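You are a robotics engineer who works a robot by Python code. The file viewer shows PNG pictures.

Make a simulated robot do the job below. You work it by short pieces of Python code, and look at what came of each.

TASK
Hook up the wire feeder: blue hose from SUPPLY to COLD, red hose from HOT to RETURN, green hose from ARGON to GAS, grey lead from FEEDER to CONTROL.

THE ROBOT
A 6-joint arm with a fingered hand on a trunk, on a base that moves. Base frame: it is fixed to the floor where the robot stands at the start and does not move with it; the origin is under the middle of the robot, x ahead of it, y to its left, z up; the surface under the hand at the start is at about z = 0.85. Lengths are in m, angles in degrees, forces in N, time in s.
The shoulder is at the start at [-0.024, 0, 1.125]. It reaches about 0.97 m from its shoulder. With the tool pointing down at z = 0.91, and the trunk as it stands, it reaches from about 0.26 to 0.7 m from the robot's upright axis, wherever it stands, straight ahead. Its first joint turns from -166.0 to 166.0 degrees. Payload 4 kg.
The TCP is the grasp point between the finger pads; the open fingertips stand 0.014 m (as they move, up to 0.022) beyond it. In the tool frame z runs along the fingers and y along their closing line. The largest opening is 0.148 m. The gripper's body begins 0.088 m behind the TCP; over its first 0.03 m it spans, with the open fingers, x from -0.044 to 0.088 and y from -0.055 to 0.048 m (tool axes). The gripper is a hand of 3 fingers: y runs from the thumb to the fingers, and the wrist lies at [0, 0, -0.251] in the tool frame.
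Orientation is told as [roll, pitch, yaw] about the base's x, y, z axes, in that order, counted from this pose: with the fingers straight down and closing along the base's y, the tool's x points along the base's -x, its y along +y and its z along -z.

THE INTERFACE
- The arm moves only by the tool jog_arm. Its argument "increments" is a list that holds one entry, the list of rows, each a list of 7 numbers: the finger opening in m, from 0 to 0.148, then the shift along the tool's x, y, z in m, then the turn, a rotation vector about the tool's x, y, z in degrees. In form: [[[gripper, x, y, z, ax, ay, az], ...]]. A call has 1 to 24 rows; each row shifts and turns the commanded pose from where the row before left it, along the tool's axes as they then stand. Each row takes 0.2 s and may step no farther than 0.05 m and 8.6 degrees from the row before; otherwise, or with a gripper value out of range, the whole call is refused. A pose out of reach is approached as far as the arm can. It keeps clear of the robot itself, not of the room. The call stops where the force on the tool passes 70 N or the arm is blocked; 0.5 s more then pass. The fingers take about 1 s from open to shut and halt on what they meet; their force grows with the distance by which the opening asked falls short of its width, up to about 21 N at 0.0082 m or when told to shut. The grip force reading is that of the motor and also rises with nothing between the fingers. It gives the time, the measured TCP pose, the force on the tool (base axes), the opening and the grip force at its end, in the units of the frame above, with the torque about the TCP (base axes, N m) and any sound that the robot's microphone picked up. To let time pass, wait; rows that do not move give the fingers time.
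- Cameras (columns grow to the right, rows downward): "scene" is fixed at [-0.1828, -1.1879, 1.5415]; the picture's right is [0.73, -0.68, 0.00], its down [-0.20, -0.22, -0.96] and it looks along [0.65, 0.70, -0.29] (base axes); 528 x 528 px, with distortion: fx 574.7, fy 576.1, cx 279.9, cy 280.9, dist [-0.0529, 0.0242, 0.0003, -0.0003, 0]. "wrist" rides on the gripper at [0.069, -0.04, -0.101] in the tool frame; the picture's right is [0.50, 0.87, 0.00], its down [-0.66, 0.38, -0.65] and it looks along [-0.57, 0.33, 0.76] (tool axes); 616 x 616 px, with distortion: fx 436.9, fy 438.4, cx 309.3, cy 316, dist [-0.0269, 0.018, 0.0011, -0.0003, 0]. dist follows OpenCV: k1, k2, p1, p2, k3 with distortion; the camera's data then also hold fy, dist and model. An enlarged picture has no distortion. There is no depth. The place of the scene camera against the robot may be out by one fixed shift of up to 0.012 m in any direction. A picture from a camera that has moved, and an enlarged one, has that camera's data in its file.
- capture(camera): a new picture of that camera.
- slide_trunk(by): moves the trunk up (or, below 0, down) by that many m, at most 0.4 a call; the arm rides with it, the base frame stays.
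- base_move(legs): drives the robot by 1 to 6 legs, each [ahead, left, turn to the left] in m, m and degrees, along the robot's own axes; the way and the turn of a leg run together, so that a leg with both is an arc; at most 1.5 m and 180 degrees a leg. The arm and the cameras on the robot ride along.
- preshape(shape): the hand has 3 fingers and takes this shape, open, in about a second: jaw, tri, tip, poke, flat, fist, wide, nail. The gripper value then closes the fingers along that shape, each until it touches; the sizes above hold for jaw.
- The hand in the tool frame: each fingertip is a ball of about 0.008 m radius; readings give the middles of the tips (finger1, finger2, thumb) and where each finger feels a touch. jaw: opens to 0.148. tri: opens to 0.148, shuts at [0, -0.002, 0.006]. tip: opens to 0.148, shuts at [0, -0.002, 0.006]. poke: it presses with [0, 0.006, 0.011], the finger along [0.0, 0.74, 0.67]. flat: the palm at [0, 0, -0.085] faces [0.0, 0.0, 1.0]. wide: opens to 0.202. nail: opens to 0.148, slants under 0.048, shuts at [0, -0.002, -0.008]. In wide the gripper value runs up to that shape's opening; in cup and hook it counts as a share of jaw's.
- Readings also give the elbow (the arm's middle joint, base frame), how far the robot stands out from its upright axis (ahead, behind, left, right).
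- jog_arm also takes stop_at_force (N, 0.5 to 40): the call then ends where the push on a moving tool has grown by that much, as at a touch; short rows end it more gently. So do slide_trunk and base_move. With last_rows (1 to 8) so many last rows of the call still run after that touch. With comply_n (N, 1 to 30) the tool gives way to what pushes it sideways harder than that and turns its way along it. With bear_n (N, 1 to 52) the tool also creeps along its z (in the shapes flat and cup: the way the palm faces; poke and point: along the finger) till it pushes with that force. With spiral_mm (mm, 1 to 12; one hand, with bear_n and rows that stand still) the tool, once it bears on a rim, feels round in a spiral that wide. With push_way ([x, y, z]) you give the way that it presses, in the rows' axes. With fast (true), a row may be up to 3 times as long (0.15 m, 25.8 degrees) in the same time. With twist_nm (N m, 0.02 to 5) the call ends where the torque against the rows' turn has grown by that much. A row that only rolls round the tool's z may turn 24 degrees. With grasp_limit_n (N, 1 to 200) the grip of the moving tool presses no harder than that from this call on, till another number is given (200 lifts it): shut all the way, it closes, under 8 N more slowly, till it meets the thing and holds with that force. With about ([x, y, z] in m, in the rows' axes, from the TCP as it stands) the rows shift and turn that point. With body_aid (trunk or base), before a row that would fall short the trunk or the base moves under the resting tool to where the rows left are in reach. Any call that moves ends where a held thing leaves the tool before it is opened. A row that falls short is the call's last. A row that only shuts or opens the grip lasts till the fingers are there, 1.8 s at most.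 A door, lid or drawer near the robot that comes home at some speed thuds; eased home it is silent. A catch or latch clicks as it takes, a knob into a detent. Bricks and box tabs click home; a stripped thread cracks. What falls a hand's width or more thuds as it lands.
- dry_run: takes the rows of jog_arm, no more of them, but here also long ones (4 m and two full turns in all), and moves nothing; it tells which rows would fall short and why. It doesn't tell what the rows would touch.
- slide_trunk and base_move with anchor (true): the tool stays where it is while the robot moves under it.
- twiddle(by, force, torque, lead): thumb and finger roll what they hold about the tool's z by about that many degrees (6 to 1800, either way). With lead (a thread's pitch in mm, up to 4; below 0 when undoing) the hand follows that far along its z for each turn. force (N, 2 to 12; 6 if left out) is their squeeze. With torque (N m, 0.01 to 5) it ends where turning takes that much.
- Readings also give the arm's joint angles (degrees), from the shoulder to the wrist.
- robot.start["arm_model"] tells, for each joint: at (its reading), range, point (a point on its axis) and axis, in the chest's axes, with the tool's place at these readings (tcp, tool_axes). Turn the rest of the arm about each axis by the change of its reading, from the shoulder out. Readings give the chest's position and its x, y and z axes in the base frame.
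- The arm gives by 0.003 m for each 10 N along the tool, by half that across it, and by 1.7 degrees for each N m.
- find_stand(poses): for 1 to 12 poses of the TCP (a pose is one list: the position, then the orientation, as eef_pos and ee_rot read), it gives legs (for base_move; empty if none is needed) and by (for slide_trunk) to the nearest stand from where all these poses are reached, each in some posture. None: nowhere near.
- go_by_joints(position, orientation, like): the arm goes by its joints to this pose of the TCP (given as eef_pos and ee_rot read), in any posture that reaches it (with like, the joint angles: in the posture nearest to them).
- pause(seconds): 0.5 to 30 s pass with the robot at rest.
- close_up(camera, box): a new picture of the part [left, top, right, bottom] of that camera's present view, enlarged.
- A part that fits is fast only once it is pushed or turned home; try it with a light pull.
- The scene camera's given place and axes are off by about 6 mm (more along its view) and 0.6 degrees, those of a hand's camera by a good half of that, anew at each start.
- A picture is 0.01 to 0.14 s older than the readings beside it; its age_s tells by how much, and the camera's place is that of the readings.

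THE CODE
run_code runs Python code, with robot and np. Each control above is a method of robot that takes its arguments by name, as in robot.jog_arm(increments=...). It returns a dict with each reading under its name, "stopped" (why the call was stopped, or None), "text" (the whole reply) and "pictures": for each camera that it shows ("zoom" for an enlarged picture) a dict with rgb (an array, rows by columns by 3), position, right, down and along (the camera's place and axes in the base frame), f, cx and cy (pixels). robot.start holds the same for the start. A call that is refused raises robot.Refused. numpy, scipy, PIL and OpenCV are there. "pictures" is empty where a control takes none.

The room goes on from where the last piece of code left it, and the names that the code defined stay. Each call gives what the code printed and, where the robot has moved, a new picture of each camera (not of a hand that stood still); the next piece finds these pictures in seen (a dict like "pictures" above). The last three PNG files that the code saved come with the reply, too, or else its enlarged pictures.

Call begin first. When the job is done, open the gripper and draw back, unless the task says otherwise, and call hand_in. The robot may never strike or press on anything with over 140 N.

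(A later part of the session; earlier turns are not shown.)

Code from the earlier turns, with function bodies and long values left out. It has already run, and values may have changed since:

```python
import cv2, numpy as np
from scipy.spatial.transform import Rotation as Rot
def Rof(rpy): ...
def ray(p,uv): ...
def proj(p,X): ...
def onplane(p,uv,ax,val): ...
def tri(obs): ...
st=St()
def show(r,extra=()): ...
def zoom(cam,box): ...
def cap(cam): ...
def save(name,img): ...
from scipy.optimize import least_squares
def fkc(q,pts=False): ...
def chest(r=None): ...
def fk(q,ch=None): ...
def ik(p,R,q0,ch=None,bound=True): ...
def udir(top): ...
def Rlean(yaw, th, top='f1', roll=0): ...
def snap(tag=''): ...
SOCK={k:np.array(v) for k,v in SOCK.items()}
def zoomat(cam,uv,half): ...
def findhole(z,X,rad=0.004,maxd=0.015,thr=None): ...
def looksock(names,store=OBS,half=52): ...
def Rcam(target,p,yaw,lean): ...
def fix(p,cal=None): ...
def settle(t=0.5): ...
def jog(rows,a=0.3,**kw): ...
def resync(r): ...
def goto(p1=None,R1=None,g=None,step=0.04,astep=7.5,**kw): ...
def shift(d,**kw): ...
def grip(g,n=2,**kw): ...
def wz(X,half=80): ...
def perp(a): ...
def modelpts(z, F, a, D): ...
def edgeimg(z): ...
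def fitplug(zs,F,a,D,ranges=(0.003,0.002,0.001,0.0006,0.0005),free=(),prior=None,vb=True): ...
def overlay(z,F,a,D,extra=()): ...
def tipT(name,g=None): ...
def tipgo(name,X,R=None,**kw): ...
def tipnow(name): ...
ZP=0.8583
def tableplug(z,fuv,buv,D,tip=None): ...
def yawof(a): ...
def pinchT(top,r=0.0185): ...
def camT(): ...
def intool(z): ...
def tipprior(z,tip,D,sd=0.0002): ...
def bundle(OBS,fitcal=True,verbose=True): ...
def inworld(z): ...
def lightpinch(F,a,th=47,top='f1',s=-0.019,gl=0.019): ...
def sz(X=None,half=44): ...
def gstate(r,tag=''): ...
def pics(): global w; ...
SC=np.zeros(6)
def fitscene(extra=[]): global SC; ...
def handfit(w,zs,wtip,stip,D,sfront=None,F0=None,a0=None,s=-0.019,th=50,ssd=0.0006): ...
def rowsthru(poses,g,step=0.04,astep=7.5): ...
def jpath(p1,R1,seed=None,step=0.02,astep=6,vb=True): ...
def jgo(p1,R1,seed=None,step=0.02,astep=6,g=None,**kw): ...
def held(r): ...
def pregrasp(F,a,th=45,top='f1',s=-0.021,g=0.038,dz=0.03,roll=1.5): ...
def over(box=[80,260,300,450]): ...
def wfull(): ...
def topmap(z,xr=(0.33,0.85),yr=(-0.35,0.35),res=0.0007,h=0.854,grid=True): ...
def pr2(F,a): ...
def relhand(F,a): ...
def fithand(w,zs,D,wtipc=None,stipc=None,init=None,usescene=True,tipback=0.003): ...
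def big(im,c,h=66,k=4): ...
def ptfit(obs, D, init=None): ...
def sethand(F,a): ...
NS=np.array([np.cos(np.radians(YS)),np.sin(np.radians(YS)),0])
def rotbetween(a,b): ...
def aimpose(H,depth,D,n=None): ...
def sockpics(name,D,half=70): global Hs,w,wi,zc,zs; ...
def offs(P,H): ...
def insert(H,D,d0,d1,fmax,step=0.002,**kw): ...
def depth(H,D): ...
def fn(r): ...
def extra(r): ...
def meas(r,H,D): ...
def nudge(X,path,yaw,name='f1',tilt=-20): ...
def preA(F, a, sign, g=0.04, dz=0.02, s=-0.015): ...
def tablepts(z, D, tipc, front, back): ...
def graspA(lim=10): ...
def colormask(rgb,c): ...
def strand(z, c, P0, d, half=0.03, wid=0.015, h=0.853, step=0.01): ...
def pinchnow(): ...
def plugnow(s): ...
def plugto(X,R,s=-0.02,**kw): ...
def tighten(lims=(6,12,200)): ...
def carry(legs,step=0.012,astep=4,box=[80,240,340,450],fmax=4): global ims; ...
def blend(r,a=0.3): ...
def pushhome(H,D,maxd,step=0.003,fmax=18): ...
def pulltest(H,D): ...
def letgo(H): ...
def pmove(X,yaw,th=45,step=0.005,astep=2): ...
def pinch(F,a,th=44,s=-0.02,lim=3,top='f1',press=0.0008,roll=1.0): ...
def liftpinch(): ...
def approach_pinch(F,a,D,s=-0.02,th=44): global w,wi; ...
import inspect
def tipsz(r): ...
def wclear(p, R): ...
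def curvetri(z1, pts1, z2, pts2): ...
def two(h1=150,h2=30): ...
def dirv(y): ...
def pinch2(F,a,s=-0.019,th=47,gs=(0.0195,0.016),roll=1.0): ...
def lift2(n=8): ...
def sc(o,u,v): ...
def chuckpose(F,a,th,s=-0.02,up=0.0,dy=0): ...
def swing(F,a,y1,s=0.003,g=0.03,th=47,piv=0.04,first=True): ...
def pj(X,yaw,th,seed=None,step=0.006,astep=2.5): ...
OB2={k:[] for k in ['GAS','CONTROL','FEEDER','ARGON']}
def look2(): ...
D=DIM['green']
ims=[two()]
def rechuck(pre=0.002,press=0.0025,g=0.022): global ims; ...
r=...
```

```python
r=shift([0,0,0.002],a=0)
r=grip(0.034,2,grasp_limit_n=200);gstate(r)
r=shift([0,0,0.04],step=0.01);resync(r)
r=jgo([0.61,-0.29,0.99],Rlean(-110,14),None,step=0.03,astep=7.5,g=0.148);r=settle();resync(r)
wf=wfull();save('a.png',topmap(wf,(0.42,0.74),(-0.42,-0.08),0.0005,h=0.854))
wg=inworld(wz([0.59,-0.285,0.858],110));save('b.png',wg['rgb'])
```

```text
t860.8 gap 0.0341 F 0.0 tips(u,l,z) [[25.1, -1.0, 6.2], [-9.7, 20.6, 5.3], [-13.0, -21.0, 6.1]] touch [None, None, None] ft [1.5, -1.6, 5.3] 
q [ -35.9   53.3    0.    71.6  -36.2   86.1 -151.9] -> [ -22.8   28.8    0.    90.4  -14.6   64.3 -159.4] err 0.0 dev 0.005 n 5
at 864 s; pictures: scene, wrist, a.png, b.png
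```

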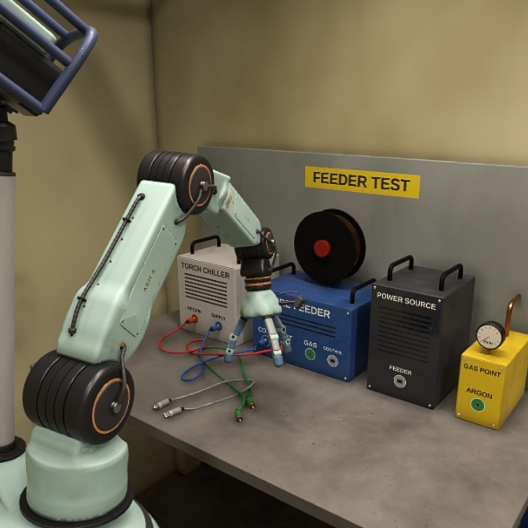

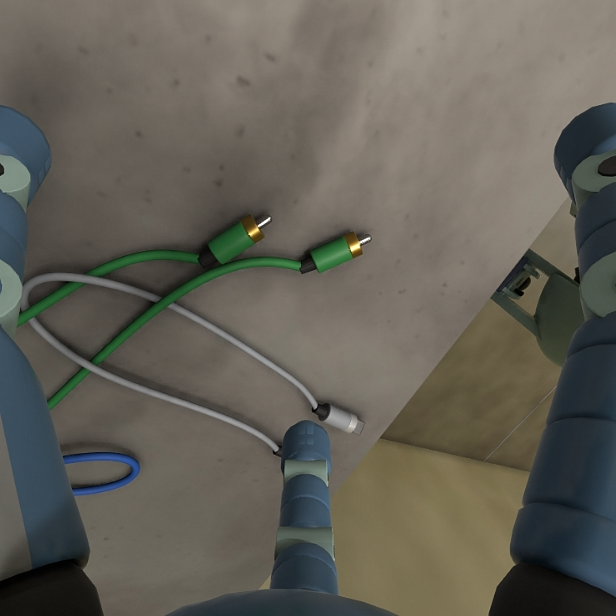

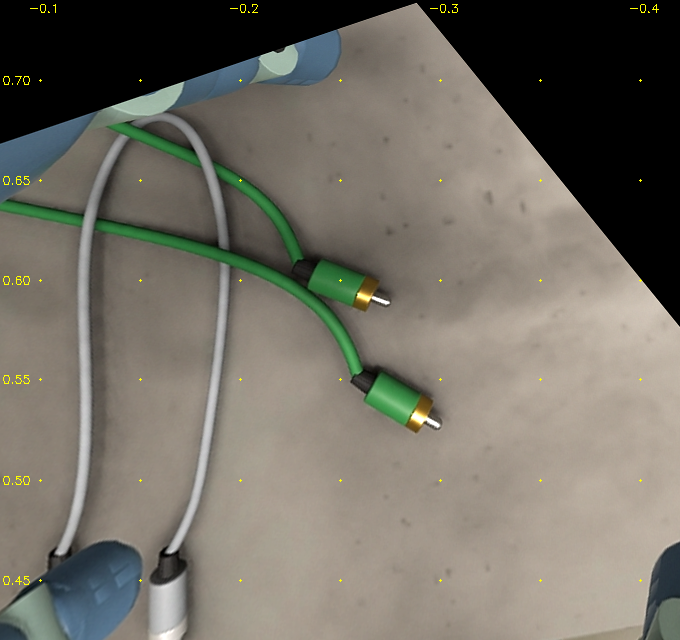

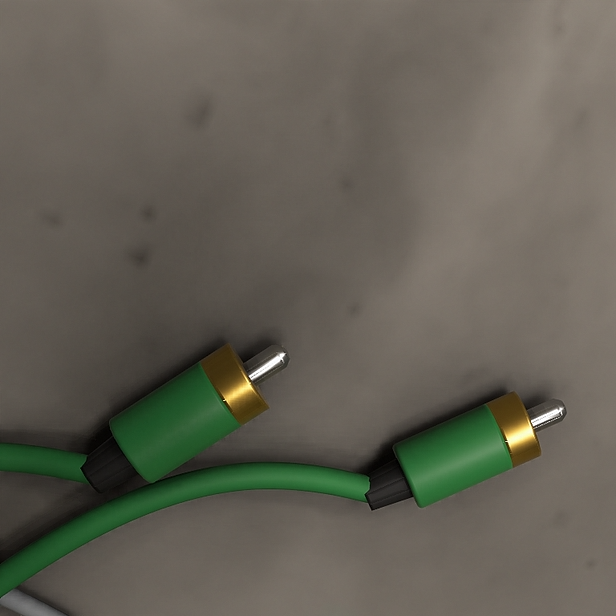

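```python
F,a=tablepts(wg,D,(555,411),(526,424),(403,475))
p,R=preA(F,a,-1,dz=0.05)
r=jgo(p+[0,0,0.06],R,[-20,30,0,90,0,60,40],step=0.04,astep=7.5,g=0.05);print(r['joint angles'])
r=goto(st.gp+[0,0,0.02],R,g=0.04);r=settle()
w=wz(F,120);wi=inworld(w)
F2,a2,_=fitplug([wi],F,a,D,ranges=(0.003,0.002,0.001,0.0006),prior=lambda F,a:[(F[2]-ZP)/0.0005,a[2]/0.01])
save('a.png',overlay(wi,F2,a2,D))
```

```text
F [ 0.5342 -0.2926  0.8583] yaw -122.2 len 0.0374 0.0303
q [ -22.6   28.9    0.    90.   -14.6   64.7 -159.4] -> [-21.1  17.4   0.  112.2  -4.   43.4  56.2] err 0.0 dev 0.002 n 23
[-21.1, 17.4, 0.0, 112.4, -3.8, 43.3, 56.1]
F [ 0.5338 -0.2929  0.8584] yaw -120.9 pitch -0.3 inl 59/68 {}
at 876 s; pictures: scene, wrist, a.png
```

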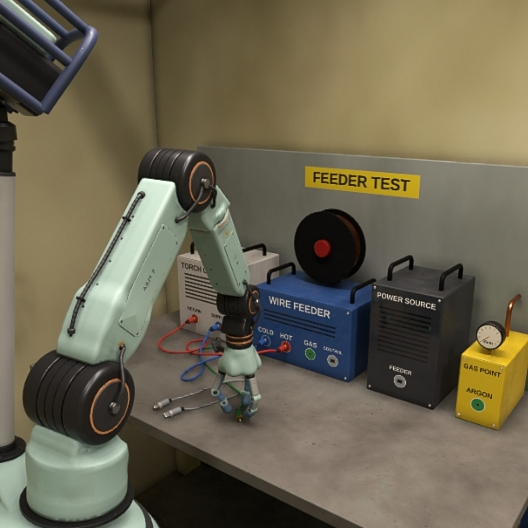

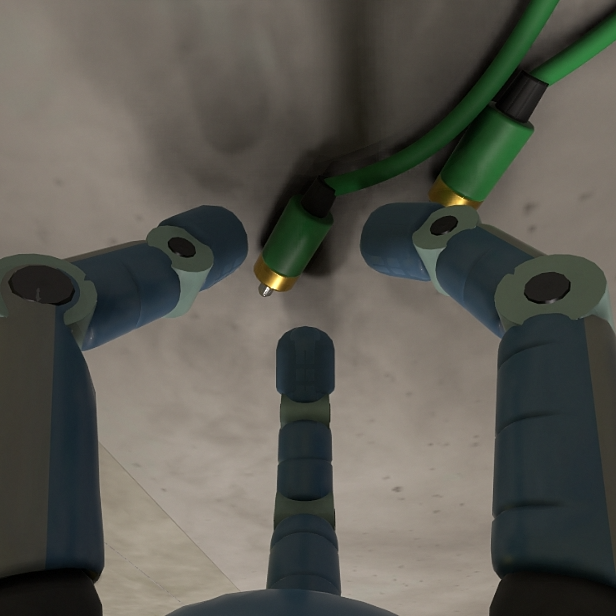

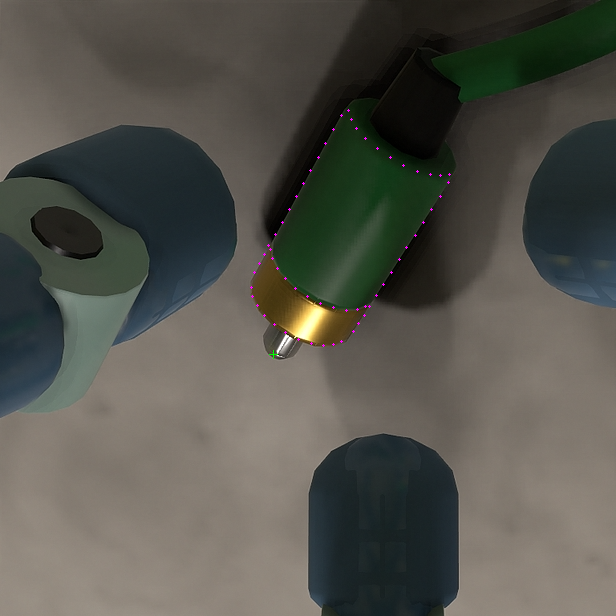

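```python
F,a=F2.copy(),dirv(yawof(a2))
p,R=preA(F,a,-1,dz=0.018)
r=goto(p,R,g=0.036)
r=graspA(9)
st.Ft=st.gR.T@(np.array([F[0],F[1],ZP])-st.gp);st.at=st.gR.T@a
ims=[]
if held(r):
    for X,yaw in [([0.56,-0.35,0.878],-100),([0.61,-0.44,0.880],-75),([0.67,-0.53,0.880],-55)]:
        r=plugto(X,Rof([0,0,yaw]),s=-0.015,step=0.008,astep=3);gstate(r);ims.append(over([130,290,450,490]))
        if not held(r) or np.linalg.norm(r['ft_force'])>3.5:break
    save('c.png',np.hstack(ims))
```

```text
STOPPED stopped in row 6: the force on the tool changed by as much as was asked; the commanded pose now lies on the row's line, as far along as the tool got
 t879.0 gap 0.0328 F 0.1 tips(u,l,z) [[-11.7, 21.0, 6.0], [-12.1, -19.7, 5.8], [24.4, -0.1, 6.2]] touch [None, None, [1.6, -0.2, 8.8]] ft [-0.6, -0.6, 0.4] stopped in row 6: the force on the tool changed by as much as was asked; the commanded pose now lies on the row's line, as far along as the tool got
touch at [-1.4516  2.0297 -0.2   ]
 t880.6 gap 0.0222 F 3.4 tips(u,l,z) [[-10.1, 15.3, 4.8], [-8.5, -15.5, 4.7], [17.7, 0.7, 6.0]] touch [[6.4, -2.5, 1.0], [5.0, 1.4, 1.2], [-2.9, -1.0, 1.6]] ft [-0.3, -0.5, 0.6] 
 t881.5 gap 0.0209 F 6.2 tips(u,l,z) [[-9.2, 14.3, 4.7], [-8.7, -13.6, 4.4], [17.7, 0.7, 6.0]] touch [[5.2, -2.7, 1.4], [7.1, -0.0, 0.7], [-4.5, -0.6, 1.2]] ft [0.3, -0.4, 0.5] 
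 t882.8 gap 0.0203 F 6.3 tips(u,l,z) [[-9.6, 14.3, 4.8], [-8.7, -13.6, 4.4], [17.7, 0.7, 6.0]] touch [[5.3, -1.5, 1.1], [7.1, 0.9, 1.2], [-4.8, -0.4, 1.7]] ft [0.1, -0.1, 0.6] 
 t885.2 gap 0.0213 F 6.5 tips(u,l,z) [[-9.6, 14.3, 4.8], [-7.9, -14.4, 5.1], [17.7, 0.7, 6.0]] touch [[5.9, -2.1, 0.4], [5.6, 1.6, -0.2], [-4.9, -1.1, 1.1]] ft [-0.5, -0.2, 0.3] 
 t888.3 gap 0.0213 F 6.2 tips(u,l,z) [[-9.6, 14.3, 4.8], [-7.9, -14.4, 5.1], [17.7, 0.7, 6.0]] touch [[5.1, -2.3, 1.1], [4.8, 2.1, 0.1], [-4.2, -1.0, 1.4]] ft [0.4, 0.1, 0.1] 
 t891.7 gap 0.0213 F 6.5 tips(u,l,z) [[-9.6, 14.3, 4.8], [-7.9, -14.4, 5.1], [17.7, 0.7, 6.0]] touch [[6.1, -2.2, 1.1], [4.5, 1.3, -0.4], [-4.9, 0.1, 1.3]] ft [0.3, 0.5, -0.8]
at 892 s; pictures: scene, wrist, c.png
```

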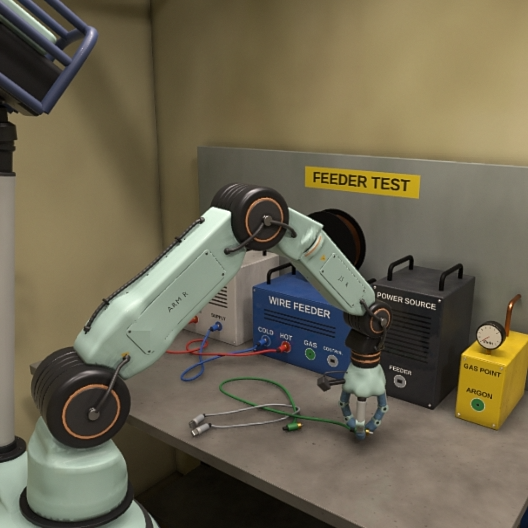

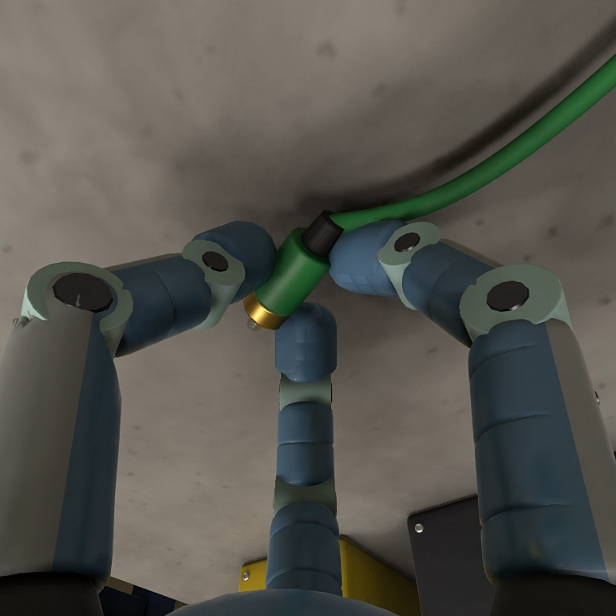

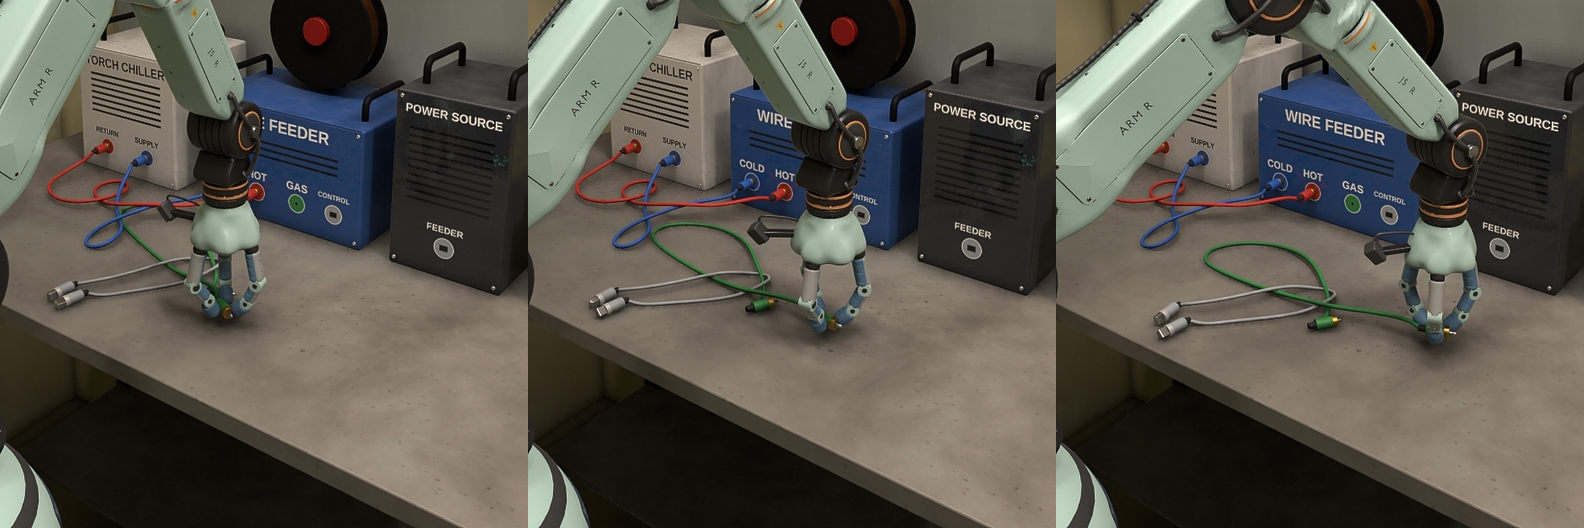

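```python
for X,yaw in [([0.73,-0.61,0.880],-35),([0.795,-0.675,0.880],-15),([0.755,-0.665,0.872],-5)]:
    r=plugto(X,Rof([0,0,yaw]),s=-0.015,step=0.008,astep=3);gstate(r)
    if not held(r) or np.linalg.norm(r['ft_force'])>3.5:break
def putA():
    r=shift([0,0,ZP+0.003-plugnow(-0.015)[2]],step=0.003)
    r=shift([0,0,-0.007],step=0.001,stop_at_force=2);gstate(r)
    F,a=plugnow(0),st.cR@st.at
    r=grip(0.03,2,grasp_limit_n=200);r=settle();gstate(r)
    r=shift([0,0,0.025],step=0.008,g=0.036);return r,F,a
if held(r):
    r,F,a=putA();print(F,yawof(a),r['joint angles'])
    w=wz(F,140);wi=inworld(w);F[2]=ZP
    save('a.png',overlay(wi,F,a,D));save('c.png',over([170,310,528,528]))
```

```text
t895.1 gap 0.0208 F 6.3 tips(u,l,z) [[-10.3, 13.3, 5.1], [-8.1, -10.0, 3.9], [17.7, 0.7, 6.0]] touch [[5.9, -2.3, -0.5], [5.6, -0.4, 0.9], [-6.4, -2.3, 1.0]] ft [-0.2, 0.1, -0.3] 
 t898.0 gap 0.0203 F 6.2 tips(u,l,z) [[-10.3, 13.3, 5.1], [-8.1, -10.0, 3.9], [17.7, 0.7, 6.0]] touch [[5.8, -2.2, 1.1], [6.6, 1.0, 2.5], [-5.0, -0.8, 1.1]] ft [-0.1, 0.3, -0.5] 
 t899.9 gap 0.0203 F 6.6 tips(u,l,z) [[-9.8, 12.3, 5.3], [-8.2, -9.7, 3.5], [17.7, 0.7, 6.0]] touch [[5.1, -1.2, 0.7], [6.0, 1.1, 3.2], [-5.2, -0.6, 1.0]] ft [0.5, -0.6, 0.4] 
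STOPPED stopped in row 4: the force on the tool changed by as much as was asked; the commanded pose now lies on the row's line, as far along as the tool got
 t902.7 gap 0.0203 F 7.0 tips(u,l,z) [[-9.8, 12.3, 5.3], [-8.3, -8.9, 3.0], [17.7, 0.7, 6.0]] touch [[4.6, -1.6, -0.2], [6.1, -0.4, 1.7], [-6.0, -1.9, 1.2]] ft [0.3, -0.2, 0.7] stopped in row 4: the force on the tool changed by as much as was asked; the commanded pose now lies on the row's line, as far along as the tool got
 t904.7 gap 0.0306 F 0.1 tips(u,l,z) [[-11.6, 21.2, 6.4], [-11.5, -19.7, 6.6], [23.5, -0.6, 6.0]] touch [[0.1, -1.5, 7.0], None, None] ft [-0.6, 0.1, 1.6] 
[ 0.771  -0.6665  0.8582] -5.099999999999983 [19.3, 54.8, 0.0, 55.9, 2.6, 62.3, -105.1]
at 906 s; pictures: scene, wrist, a.png, c.png
```

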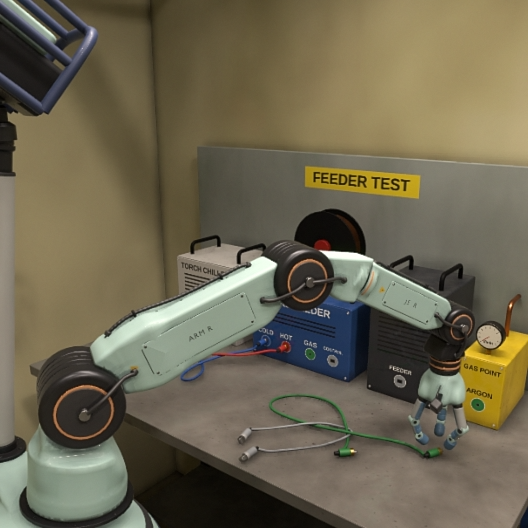

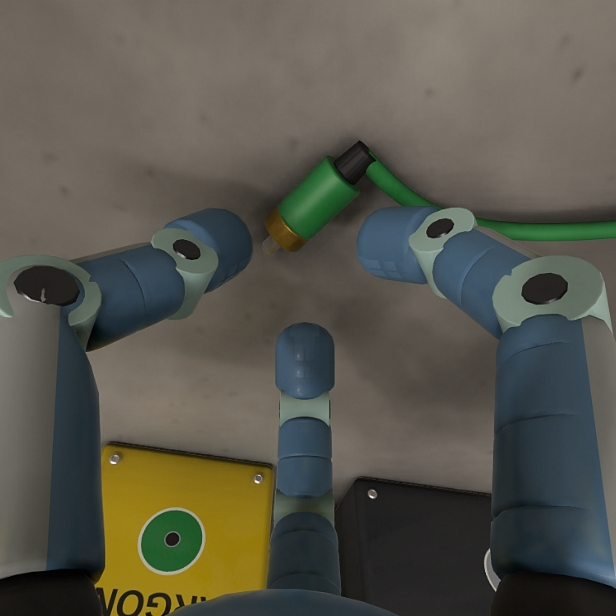

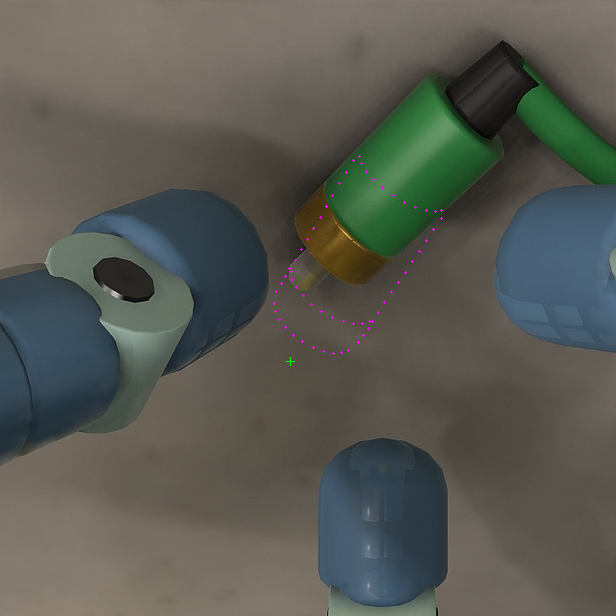

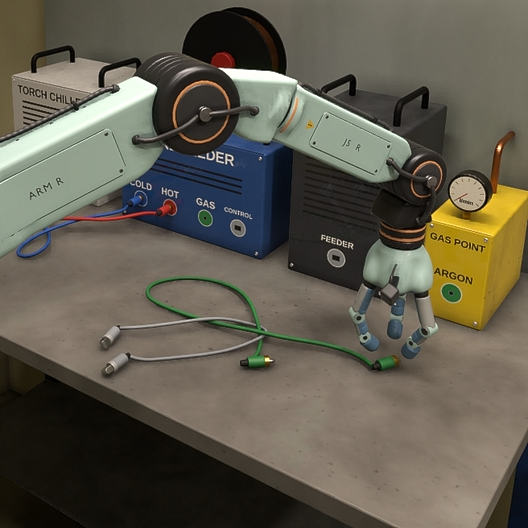

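```python
F,a=tablepts(wi,D,(309,269),(338,243),(470,112))
resync(settle());look2()
r=shift([-0.02,0.0,0.05],step=0.02);resync(settle());look2()
r=goto([0.75,-0.60,0.96],Rot.from_euler('z',-45,degrees=True).as_matrix()@Rof([0,0,0]),step=0.03);resync(settle());look2()
X,e=tri(OB2['ARGON']);print(X,e,[onplane(z,uv,2,0.901).round(4) for z,uv in OB2['ARGON']])
r=jgo([0.72,-0.655,0.97],Rlean(-20,15),[20,35,0,80,0,40,60],step=0.03,astep=7.5);print(r['joint angles'])
r=jgo([0.73,-0.66,0.93],Rlean(-20.5,50),[20,45,0,100,0,-20,60],step=0.02,astep=5);print(r['joint angles'])
r=pregrasp(F,a,47,'f1',-0.022,g=0.04,dz=0.016,roll=1.0);r=settle();gstate(r);print(r['joint angles'])
w=wz(st.cp+st.cR@np.array([0,0,0.02]),120);wi=inworld(w)
F2,a2,_=fitplug([wi],F,a,D,ranges=(0.003,0.002,0.001,0.0006),prior=lambda F,a:[(F[2]-ZP)/0.0005,a[2]/0.01])
save('a.png',overlay(wi,F2,a2,D))
```

```text
F [ 0.7559 -0.6689  0.8583] yaw -18.9 len 0.0362 0.0293
['FEEDER:none', 'ARGON:0.6/7.0']
['FEEDER:0.4/15.1', 'ARGON:0.5/6.6']
['ARGON:none']
[ 0.915  -0.6617  0.9008] [0.0003 0.0003 0.0002] [array([ 0.915, -0.662,  0.901]), array([ 0.915 , -0.6614,  0.901 ]), array([ 0.9143, -0.6619,  0.901 ])]
q [ 14.6  45.1   0.   62.9   2.2  64.2 -60.6] -> [20.3 33.1  0.  86.2  4.  38.6 57.6] err 0.0 dev 0.004 n 17
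[20.4, 33.1, 0.0, 86.1, 4.0, 39.0, 57.8]
q [20.3 33.2  0.  86.1  4.1 38.8 57.6] -> [ 19.5  33.2   0.  114.   -1.5 -24.3  64.2] err 0.0 dev 0.023 n 10
[19.6, 33.1, 0.0, 114.0, -1.7, -23.8, 64.5]
 t917.9 gap 0.0402 F 0.0 tips(u,l,z) [[27.4, 0.5, 5.8], [-13.6, 24.1, 5.6], [-13.7, -24.7, 6.5]] touch [None, None, None] ft [0.1, 0.0, -0.6] 
[20.4, 39.1, 0.0, 110.2, -8.6, -23.8, 69.8]
F [ 0.7571 -0.6678  0.8584] yaw -18.0 pitch 1.4 inl 58/68 {}
at 918 s; pictures: scene, wrist, a.png
```

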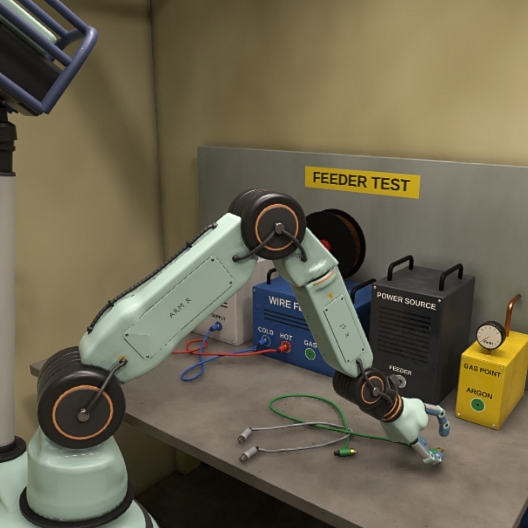

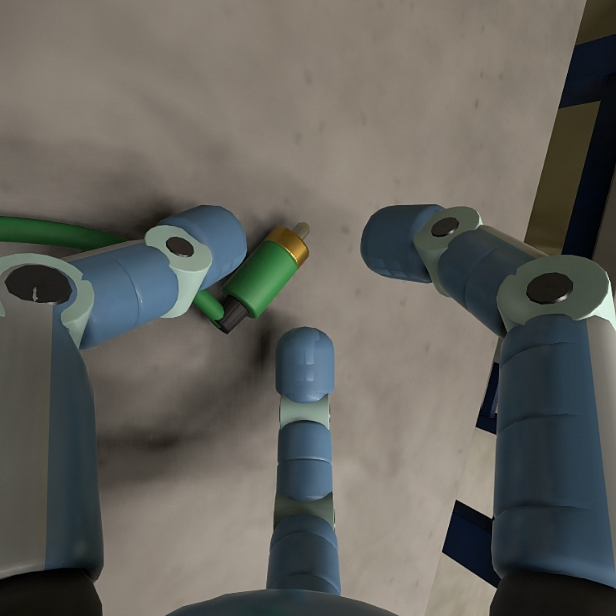

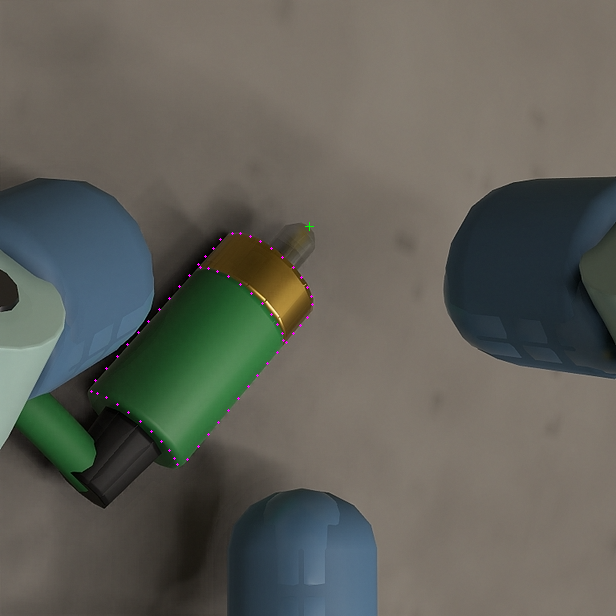

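```python
SOCK['ARGON']=X.copy()
F,a=F2.copy(),dirv(yawof(a2))
r=pinch2(F,a,-0.021)
r=lift2()
if held(r):
    if r['gripper_force']<2.5:r=grip(0.012,2,grasp_limit_n=3.5)
    r=shift([0,0,0.006],step=0.002);r=settle();gstate(r)
w=wz(st.cp+st.cR@np.array([0,0,0.015]),110);wi=inworld(w);zs=sz(None,30);zc=fix(zs,SC)
save('a.png',overlay(wi,plugnow(0),st.cR@st.at,D));save('b.png',zs['rgb'])
```

```text
STOPPED stopped in row 8: the force on the tool changed by as much as was asked; the commanded pose now lies on the row's line, as far along as the tool got
touch at [0.4 1.4 0.9]
 t923.0 gap 0.0246 F 0.0 tips(u,l,z) [[20.7, -0.4, 5.3], [-9.5, 18.2, 6.2], [-9.8, -17.1, 6.1]] touch [None, [-6.0, 1.6, 6.0], [-4.8, 1.9, 9.5]] ft [1.0, 0.4, 5.6] 
0.0195 t924.8 gap 0.0169 F 0.1 tips(u,l,z) [[16.1, -0.2, 4.9], [-6.5, 15.2, 6.0], [-7.8, -14.3, 6.0]] touch [None, [-1.0, -6.0, -1.2], [-2.2, 3.8, 5.3]] ft [-1.2, 0.2, 4.0] 
0.016 t926.4 gap 0.0168 F 0.0 tips(u,l,z) [[16.1, -0.2, 4.9], [-8.2, 14.9, 6.0], [-7.8, -14.3, 6.0]] touch [None, [-1.1, -6.1, 0.3], [-2.6, 4.1, 5.1]] ft [0.2, -0.2, 4.1] 
[0.8778 0.8589 0.8598]
 t932.2 gap 0.0176 F 0.0 tips(u,l,z) [[16.1, -0.2, 4.9], [-8.9, 13.8, 5.0], [-7.7, -13.4, 6.0]] touch [None, [-0.9, -5.9, 1.0], [-1.4, 6.7, 0.5]] ft [0.2, -0.1, -0.6] 
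[0.8877 0.869  0.8697]
 t934.4 gap 0.0181 F 3.1 tips(u,l,z) [[11.8, 0.5, 4.0], [-7.3, 14.7, 5.0], [-8.2, -12.8, 4.8]] touch [None, [0.1, -6.6, 1.3], [0.0, 6.7, 1.2]] ft [-0.5, 0.2, -1.1]
at 934 s; pictures: scene, wrist, a.png, b.png
```

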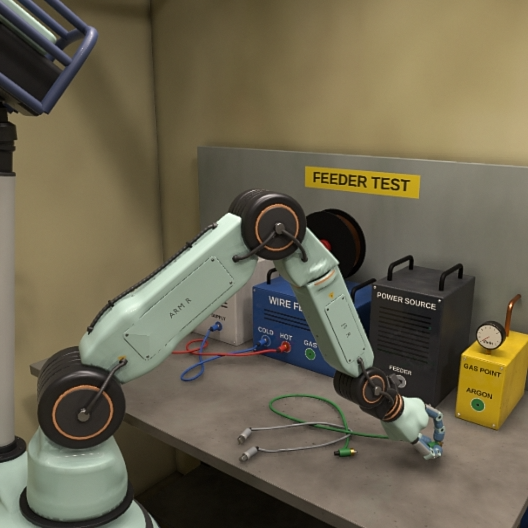

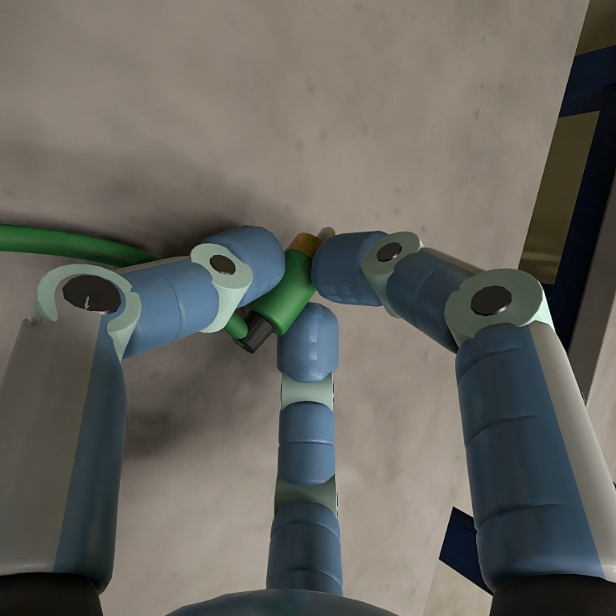

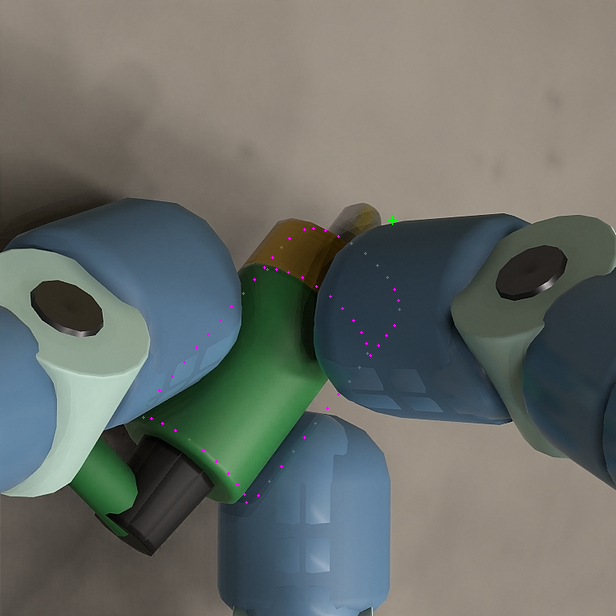

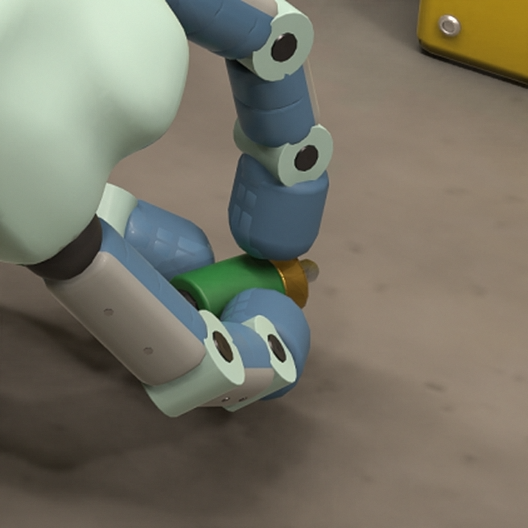

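```python
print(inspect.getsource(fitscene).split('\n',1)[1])
SO2=[]
for k in ['GAS','CONTROL','FEEDER','ARGON','HOT']:
    z=sz(SOCK[k],22);q=fix(z,SC);b=findhole(q,SOCK[k],rad=0.005 if k in('CONTROL','FEEDER') else 0.0035,maxd=0.012)
    if b:
        SO2.append((k,{kk:vv for kk,vv in z.items() if kk!='rgb'},b[1]));print(k,((b[1]-proj(q,SOCK[k]))/q['f']*((SOCK[k]-q['position'])@q['along'])*1000).round(2))
    else:print(k,None)
print(SC)
```

```text
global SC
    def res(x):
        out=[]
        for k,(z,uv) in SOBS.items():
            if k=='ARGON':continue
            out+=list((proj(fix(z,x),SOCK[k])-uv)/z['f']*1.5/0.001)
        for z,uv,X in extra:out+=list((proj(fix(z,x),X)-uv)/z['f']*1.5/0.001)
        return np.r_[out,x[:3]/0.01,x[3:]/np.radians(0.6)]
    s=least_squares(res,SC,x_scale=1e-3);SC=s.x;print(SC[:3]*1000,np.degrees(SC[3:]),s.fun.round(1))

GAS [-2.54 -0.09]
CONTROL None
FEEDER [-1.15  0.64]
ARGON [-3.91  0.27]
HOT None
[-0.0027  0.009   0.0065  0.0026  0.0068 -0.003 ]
at 934 s; pictures: 1330_zoom.png, 1331_zoom.png, 1332_zoom.png
```

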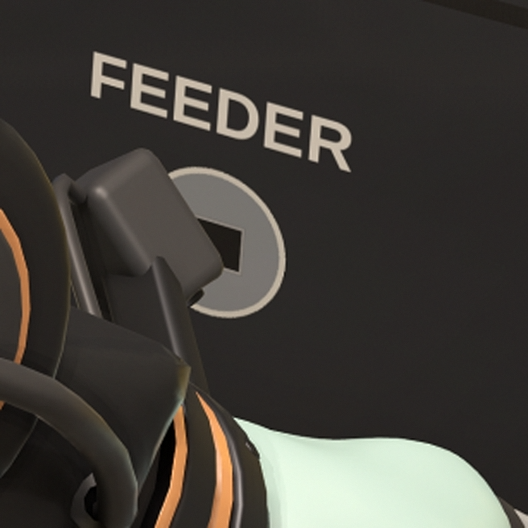

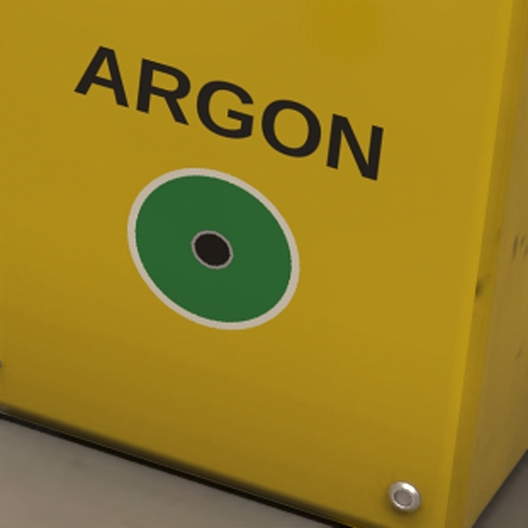

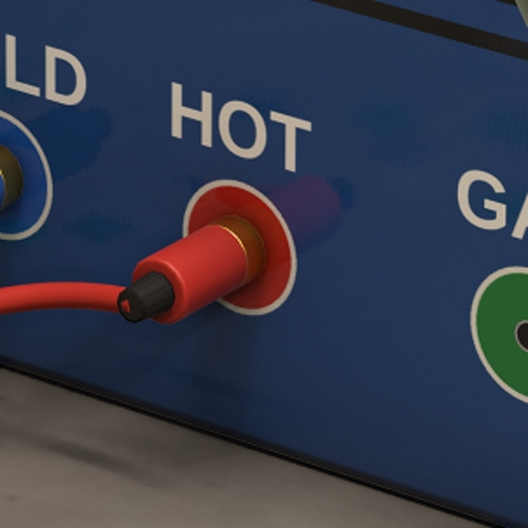

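```python
SC0=SC.copy()
def res(x):
    out=[]
    for k,z,uv in SO2:
        if k in('GAS','ARGON'):out+=list((proj(fix(z,x),SOCK[k])-uv)/z['f']*1.4/0.0004)
    return np.r_[out,(x-SC0)[:3]/0.004,(x-SC0)[3:]/np.radians(0.3)]
s_=least_squares(res,SC0,x_scale=1e-3);SC=s_.x;print(SC,s_.fun.round(1))
zc=fix(zs,SC)
F,a=ptfit([(wi,0.0075,(358,222),0.0003),(wi,-0.03,(183,455),0.0006),(wi,-0.04,(132,530),0.0006),(zc,0.0075,(310,270),0.0008),(zc,-0.03,(194,302),0.0012)],D)
sethand(F,a);print('pinch',st.cp+st.cR@pinchnow())
H=SOCK['ARGON'].copy()
p,R=aimpose(H,-0.02,D);print(p,ik(p,R,np.array(r['joint angles'])))
r=jgo(p+[-0.03,-0.005,-0.008],R,None,step=0.005,astep=2);gstate(r)
r=goto(p,R,step=0.004);r=settle();gstate(r)
sockpics('ARGON',D,125)
```

```text
[-0.0016  0.0085  0.003   0.0024  0.0074 -0.0049] [-0.3 -0.   0.3  0.   0.3 -0.1 -0.9 -0.   0.1 -0.4]
F [ 0.7576 -0.6662  0.8732] tip [ 0.7672 -0.6689  0.8727] yaw -16.1 pitch -2.9 [ 0.1 -0.2  0.3  0.5  0.  -0.3  0.2  0.2 -1.   0.3]
centroid s -15.4, axis offset lat 0.5 up -7.6 mm, lean 50.1 side -1.9
pinch [ 0.7372 -0.6606  0.8766]
[ 0.8658 -0.6703  0.9123] (array([ 25.3,  52. ,   0. ,  75.3, -90.5, -28.3, 131.6]), 0.0)
q [ 20.4  39.3   0.  109.6 -10.1 -23.5  70.8] -> [ 26.9  49.8   0.   82.2 -83.2 -29.8 122.1] err 0.0 dev 0.026 n 29
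 t941.2 gap 0.0181 F 3.2 tips(u,l,z) [[11.8, 0.5, 4.0], [-6.7, 13.9, 5.5], [-8.2, -12.8, 4.8]] touch [None, [-1.7, -5.6, -0.3], [-0.2, 5.5, 1.0]] ft [0.5, 0.2, 0.1] 
 t944.1 gap 0.018 F 2.6 tips(u,l,z) [[11.8, 0.5, 4.0], [-7.6, 14.4, 5.0], [-8.2, -12.8, 4.8]] touch [None, [-2.1, -5.4, 1.7], [-1.2, 5.9, 1.5]] ft [-0.2, 0.5, -0.3] 
hole (np.float64(0.00211977723366511), array([398.2237, 164.057 ]), np.float64(0.006281893163306691)) None
pred wrist tipc [317.9413 289.0043] scene [239.8541 251.1024]
crop origin 148 167 scale 3
at 945 s; pictures: scene, wrist, a.png, b.png
```

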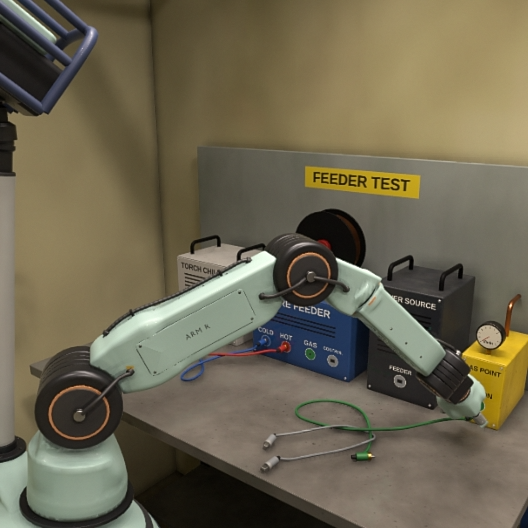

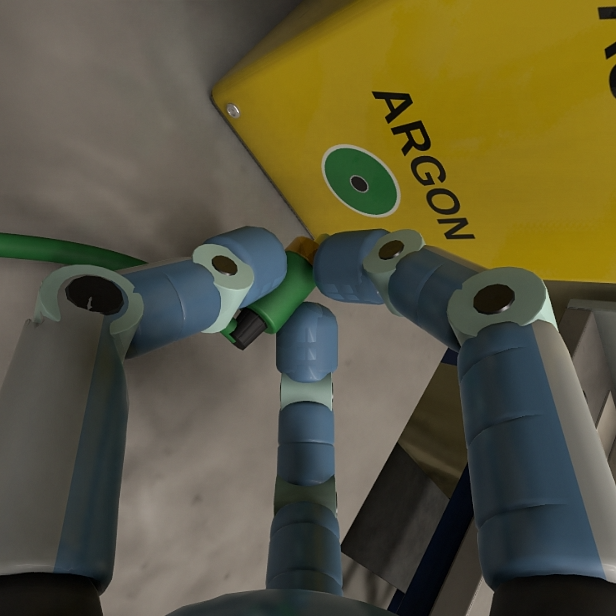

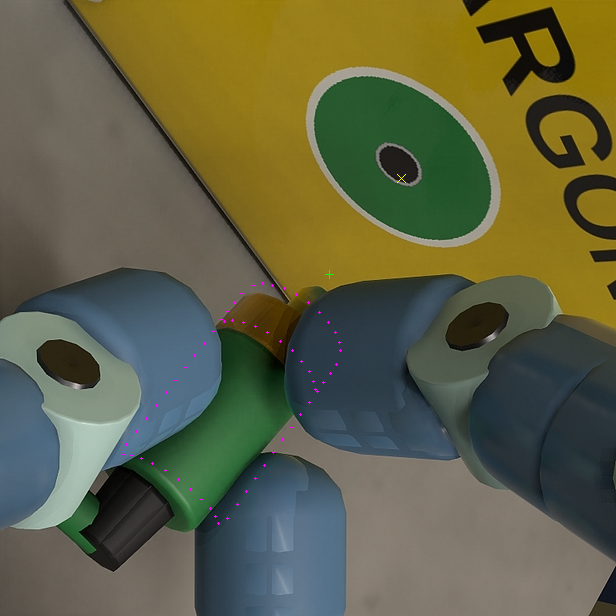

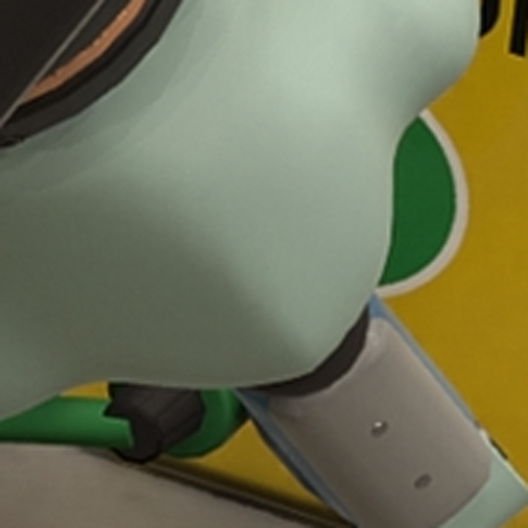

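```python
def fingermask(rgb):
    hsv=cv2.cvtColor(rgb,cv2.COLOR_RGB2HSV);Hh,S,V=[hsv[...,i].astype(int) for i in range(3)]
    m=((Hh>92)&(Hh<118)&(S>45)).astype(np.uint8)
    m=cv2.morphologyEx(m,cv2.MORPH_OPEN,np.ones((5,5),np.uint8))
    return cv2.dilate(m,np.ones((13,13),np.uint8))>0
def holeH(wi,name,rad=0.0032):
    b=findhole(wi,SOCK[name],rad=rad,maxd=0.008)
    if b is None:return None
    o,d=ray(wi,b[1]);X=o+d*((SOCK[name]-o)@NS)/(d@NS);print('hole',X,offs(X,SOCK[name]).round(1));return X
F,a=ptfit([(wi,0.0075,(310,304),0.0006),(wi,-0.03,(153,497),0.0005),(wi,-0.04,(100,553),0.0006),(zc,-0.04,sc((148,167),135,435),0.0008)],D)
relhand(F,a)
wi['mask']=fingermask(wi['rgb'])
R40=F-a*0.04
F2,a2,_=fitplug([wi],F,a,D,ranges=(0.0015,0.001,0.0006),prior=lambda F,a:list((proj(zc,F-a*0.04)-sc((148,167),135,435))/zc['f']*1.3/0.0005)+list((proj(wi,F+a*0.0075)-(310,304))/wi['f']*0.13/0.0004))
relhand(F2,a2);H=holeH(wi,'ARGON');print(offs(F2+a2*0.01,H))
save('a.png',overlay(wi,F2,a2,D,[H]))
```

```text
F [ 0.885  -0.6692  0.8974] tip [ 0.895  -0.6681  0.8974] yaw 6.5 pitch -0.2 [ 0.2  0.1 -0.7 -0.3  0.4  0.2  0.2 -0.2]
centroid s -14.7, axis offset lat 1.8 up -10.8 mm, lean 50.1 side 1.8
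F [ 0.8858 -0.6694  0.8971] yaw 5.6 pitch 2.1 inl 29/30 {}
centroid s -15.0, axis offset lat 1.8 up -11.7 mm, lean 47.7 side 2.6
hole [ 0.9146 -0.6593  0.902 ] [-0.   2.5  1.1]
[-20.2057  -5.5669  -4.4719]
at 945 s; pictures: a.png
```

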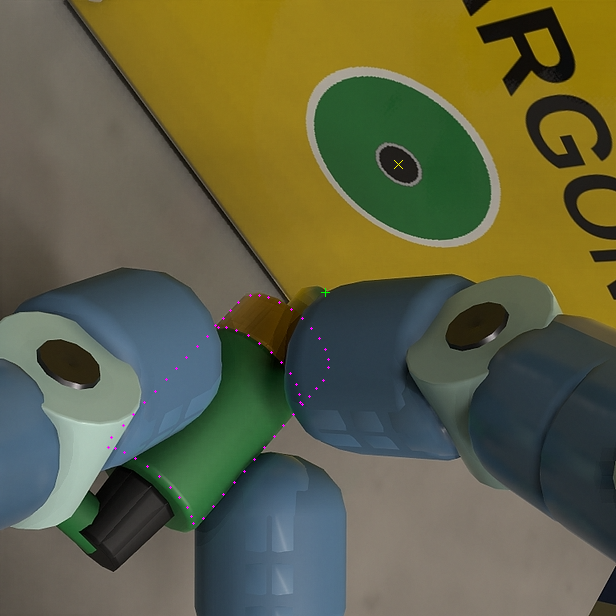

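```python
def inhand(F,a):
    u=udir(st.top);l=np.cross([0,0,1.],u);Ft=st.cR.T@(F-st.cp);at=st.cR.T@a
    s=(np.array([0,0,0.006])-Ft)@at;d=Ft+s*at-[0,0,0.006];up=np.cross(l,at);return s,d@l,d@up
def shifted(zc,d):q=dict(zc);q['position']=zc['position']+d;return q
zc2=shifted(zc,H-SOCK['ARGON'])
def pr(F,a):
    s,l,u=inhand(F,a)
    return list((proj(zc2,F-a*0.04)-sc((148,167),135,435))/zc['f']*1.3/0.0005)+list((proj(wi,F+a*0.0075)-(310,304))/wi['f']*0.13/0.0004)+[(l-0.0003)/0.0005,(u+0.008)/0.0007]
F2,a2,_=fitplug([wi],F,a,D,ranges=(0.0015,0.001,0.0006),prior=pr)
sethand(F2,a2);print(offs(F2+a2*0.01,H),np.round(pr(F2,a2),1))
p,R=aimpose(H,-0.006,D);r=goto(p,R,step=0.003,astep=1.5);r=settle();gstate(r)
sockpics('ARGON',D,100)
```

```text
F [ 0.8841 -0.6684  0.8994] yaw 4.2 pitch 2.0 inl 29/35 {}
centroid s -13.5, axis offset lat 0.3 up -9.4 mm, lean 47.8 side 4.0
[-21.7165  -4.6021  -2.2573] [-0.3  1.6  1.8  0.3  0.1 -2. ]
 t946.8 gap 0.0172 F 0.0 tips(u,l,z) [[12.3, 0.1, 4.0], [-5.5, 11.4, 4.1], [-6.5, -11.4, 3.6]] touch [None, None, None] ft [0.6, -0.2, -0.2] 
hole None None
pred wrist tipc [312.4274 278.5784] scene [239.6422 249.7481]
crop origin 148 165 scale 3
at 947 s; pictures: scene, wrist, a.png, b.png
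```

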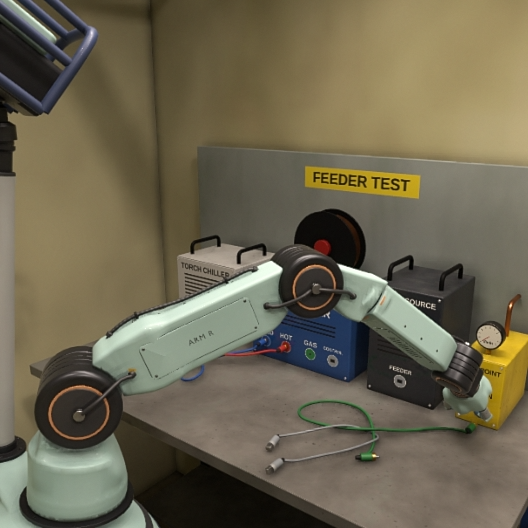

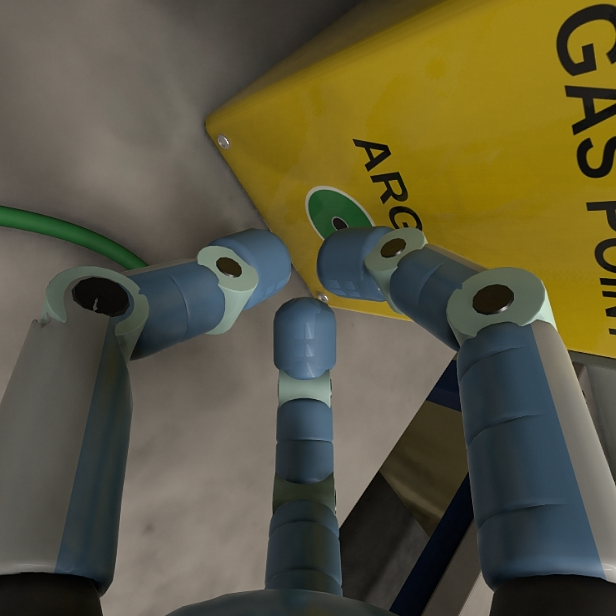

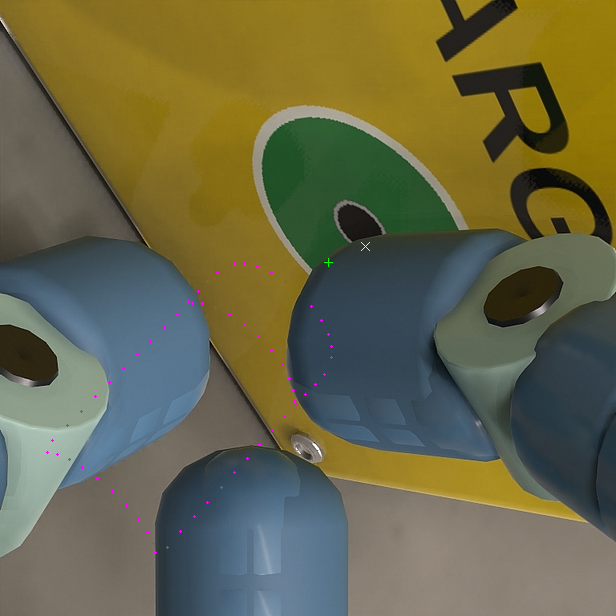

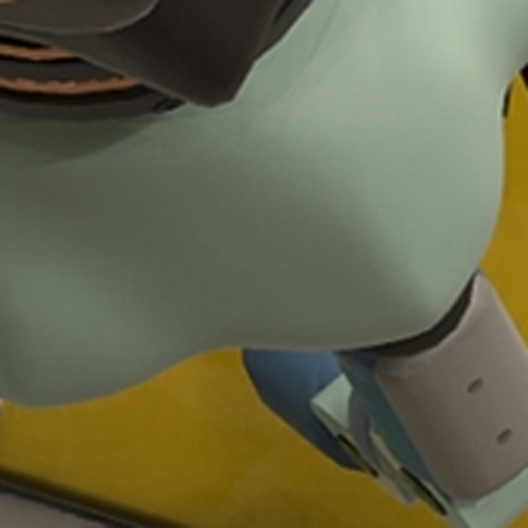

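```python
r=goto(st.cp-NS*0.06+[0,0,0.04],g=0.04,step=0.02,grasp_limit_n=200)
r=jgo([0.75,-0.67,0.98],Rlean(-20.5,50),[20,45,0,100,0,-20,60],step=0.02,astep=5);print(r['joint angles'])
r=jgo([0.76,-0.66,1.06],Rlean(-19.5,18),[20,35,0,80,0,40,60],step=0.03,astep=7.5,g=0.148);print(r['joint angles'])
resync(settle());wf1=wfull()
r=jgo([0.72,-0.48,1.08],Rlean(-4,15),None,step=0.03,astep=7.5);resync(settle());wf=wfull()
m1=topmap(wf1,(0.40,0.95),(-0.85,-0.25),0.0007);m2=topmap(wf,(0.40,0.95),(-0.85,-0.25),0.0007)
save('a.png',np.hstack([m1,m2]));save('c.png',over([230,340,528,528]))
```

```text
q [  29.1   44.6    0.    81.6 -100.4  -35.   134.7] -> [ 20.1  29.    0.  109.6  -4.2 -15.8  66.5] err 0.0 dev 0.051 n 15
[20.1, 29.0, 0.0, 109.3, -4.5, -15.2, 66.6]
q [ 20.1  29.1   0.  109.5  -4.  -15.6  66.3] -> [19.8 31.6  0.  73.4  3.2 49.9 58.7] err 0.0 dev 0.025 n 7
[20.1, 31.7, 0.0, 73.2, 3.6, 50.1, 58.3]
q [20.1 31.7  0.  73.1  3.6 50.1 58.3] -> [ 4.  20.3  0.  88.1  0.6 49.1 59.9] err 0.0 dev 0.009 n 7
at 957 s; pictures: scene, wrist, a.png, c.png
```

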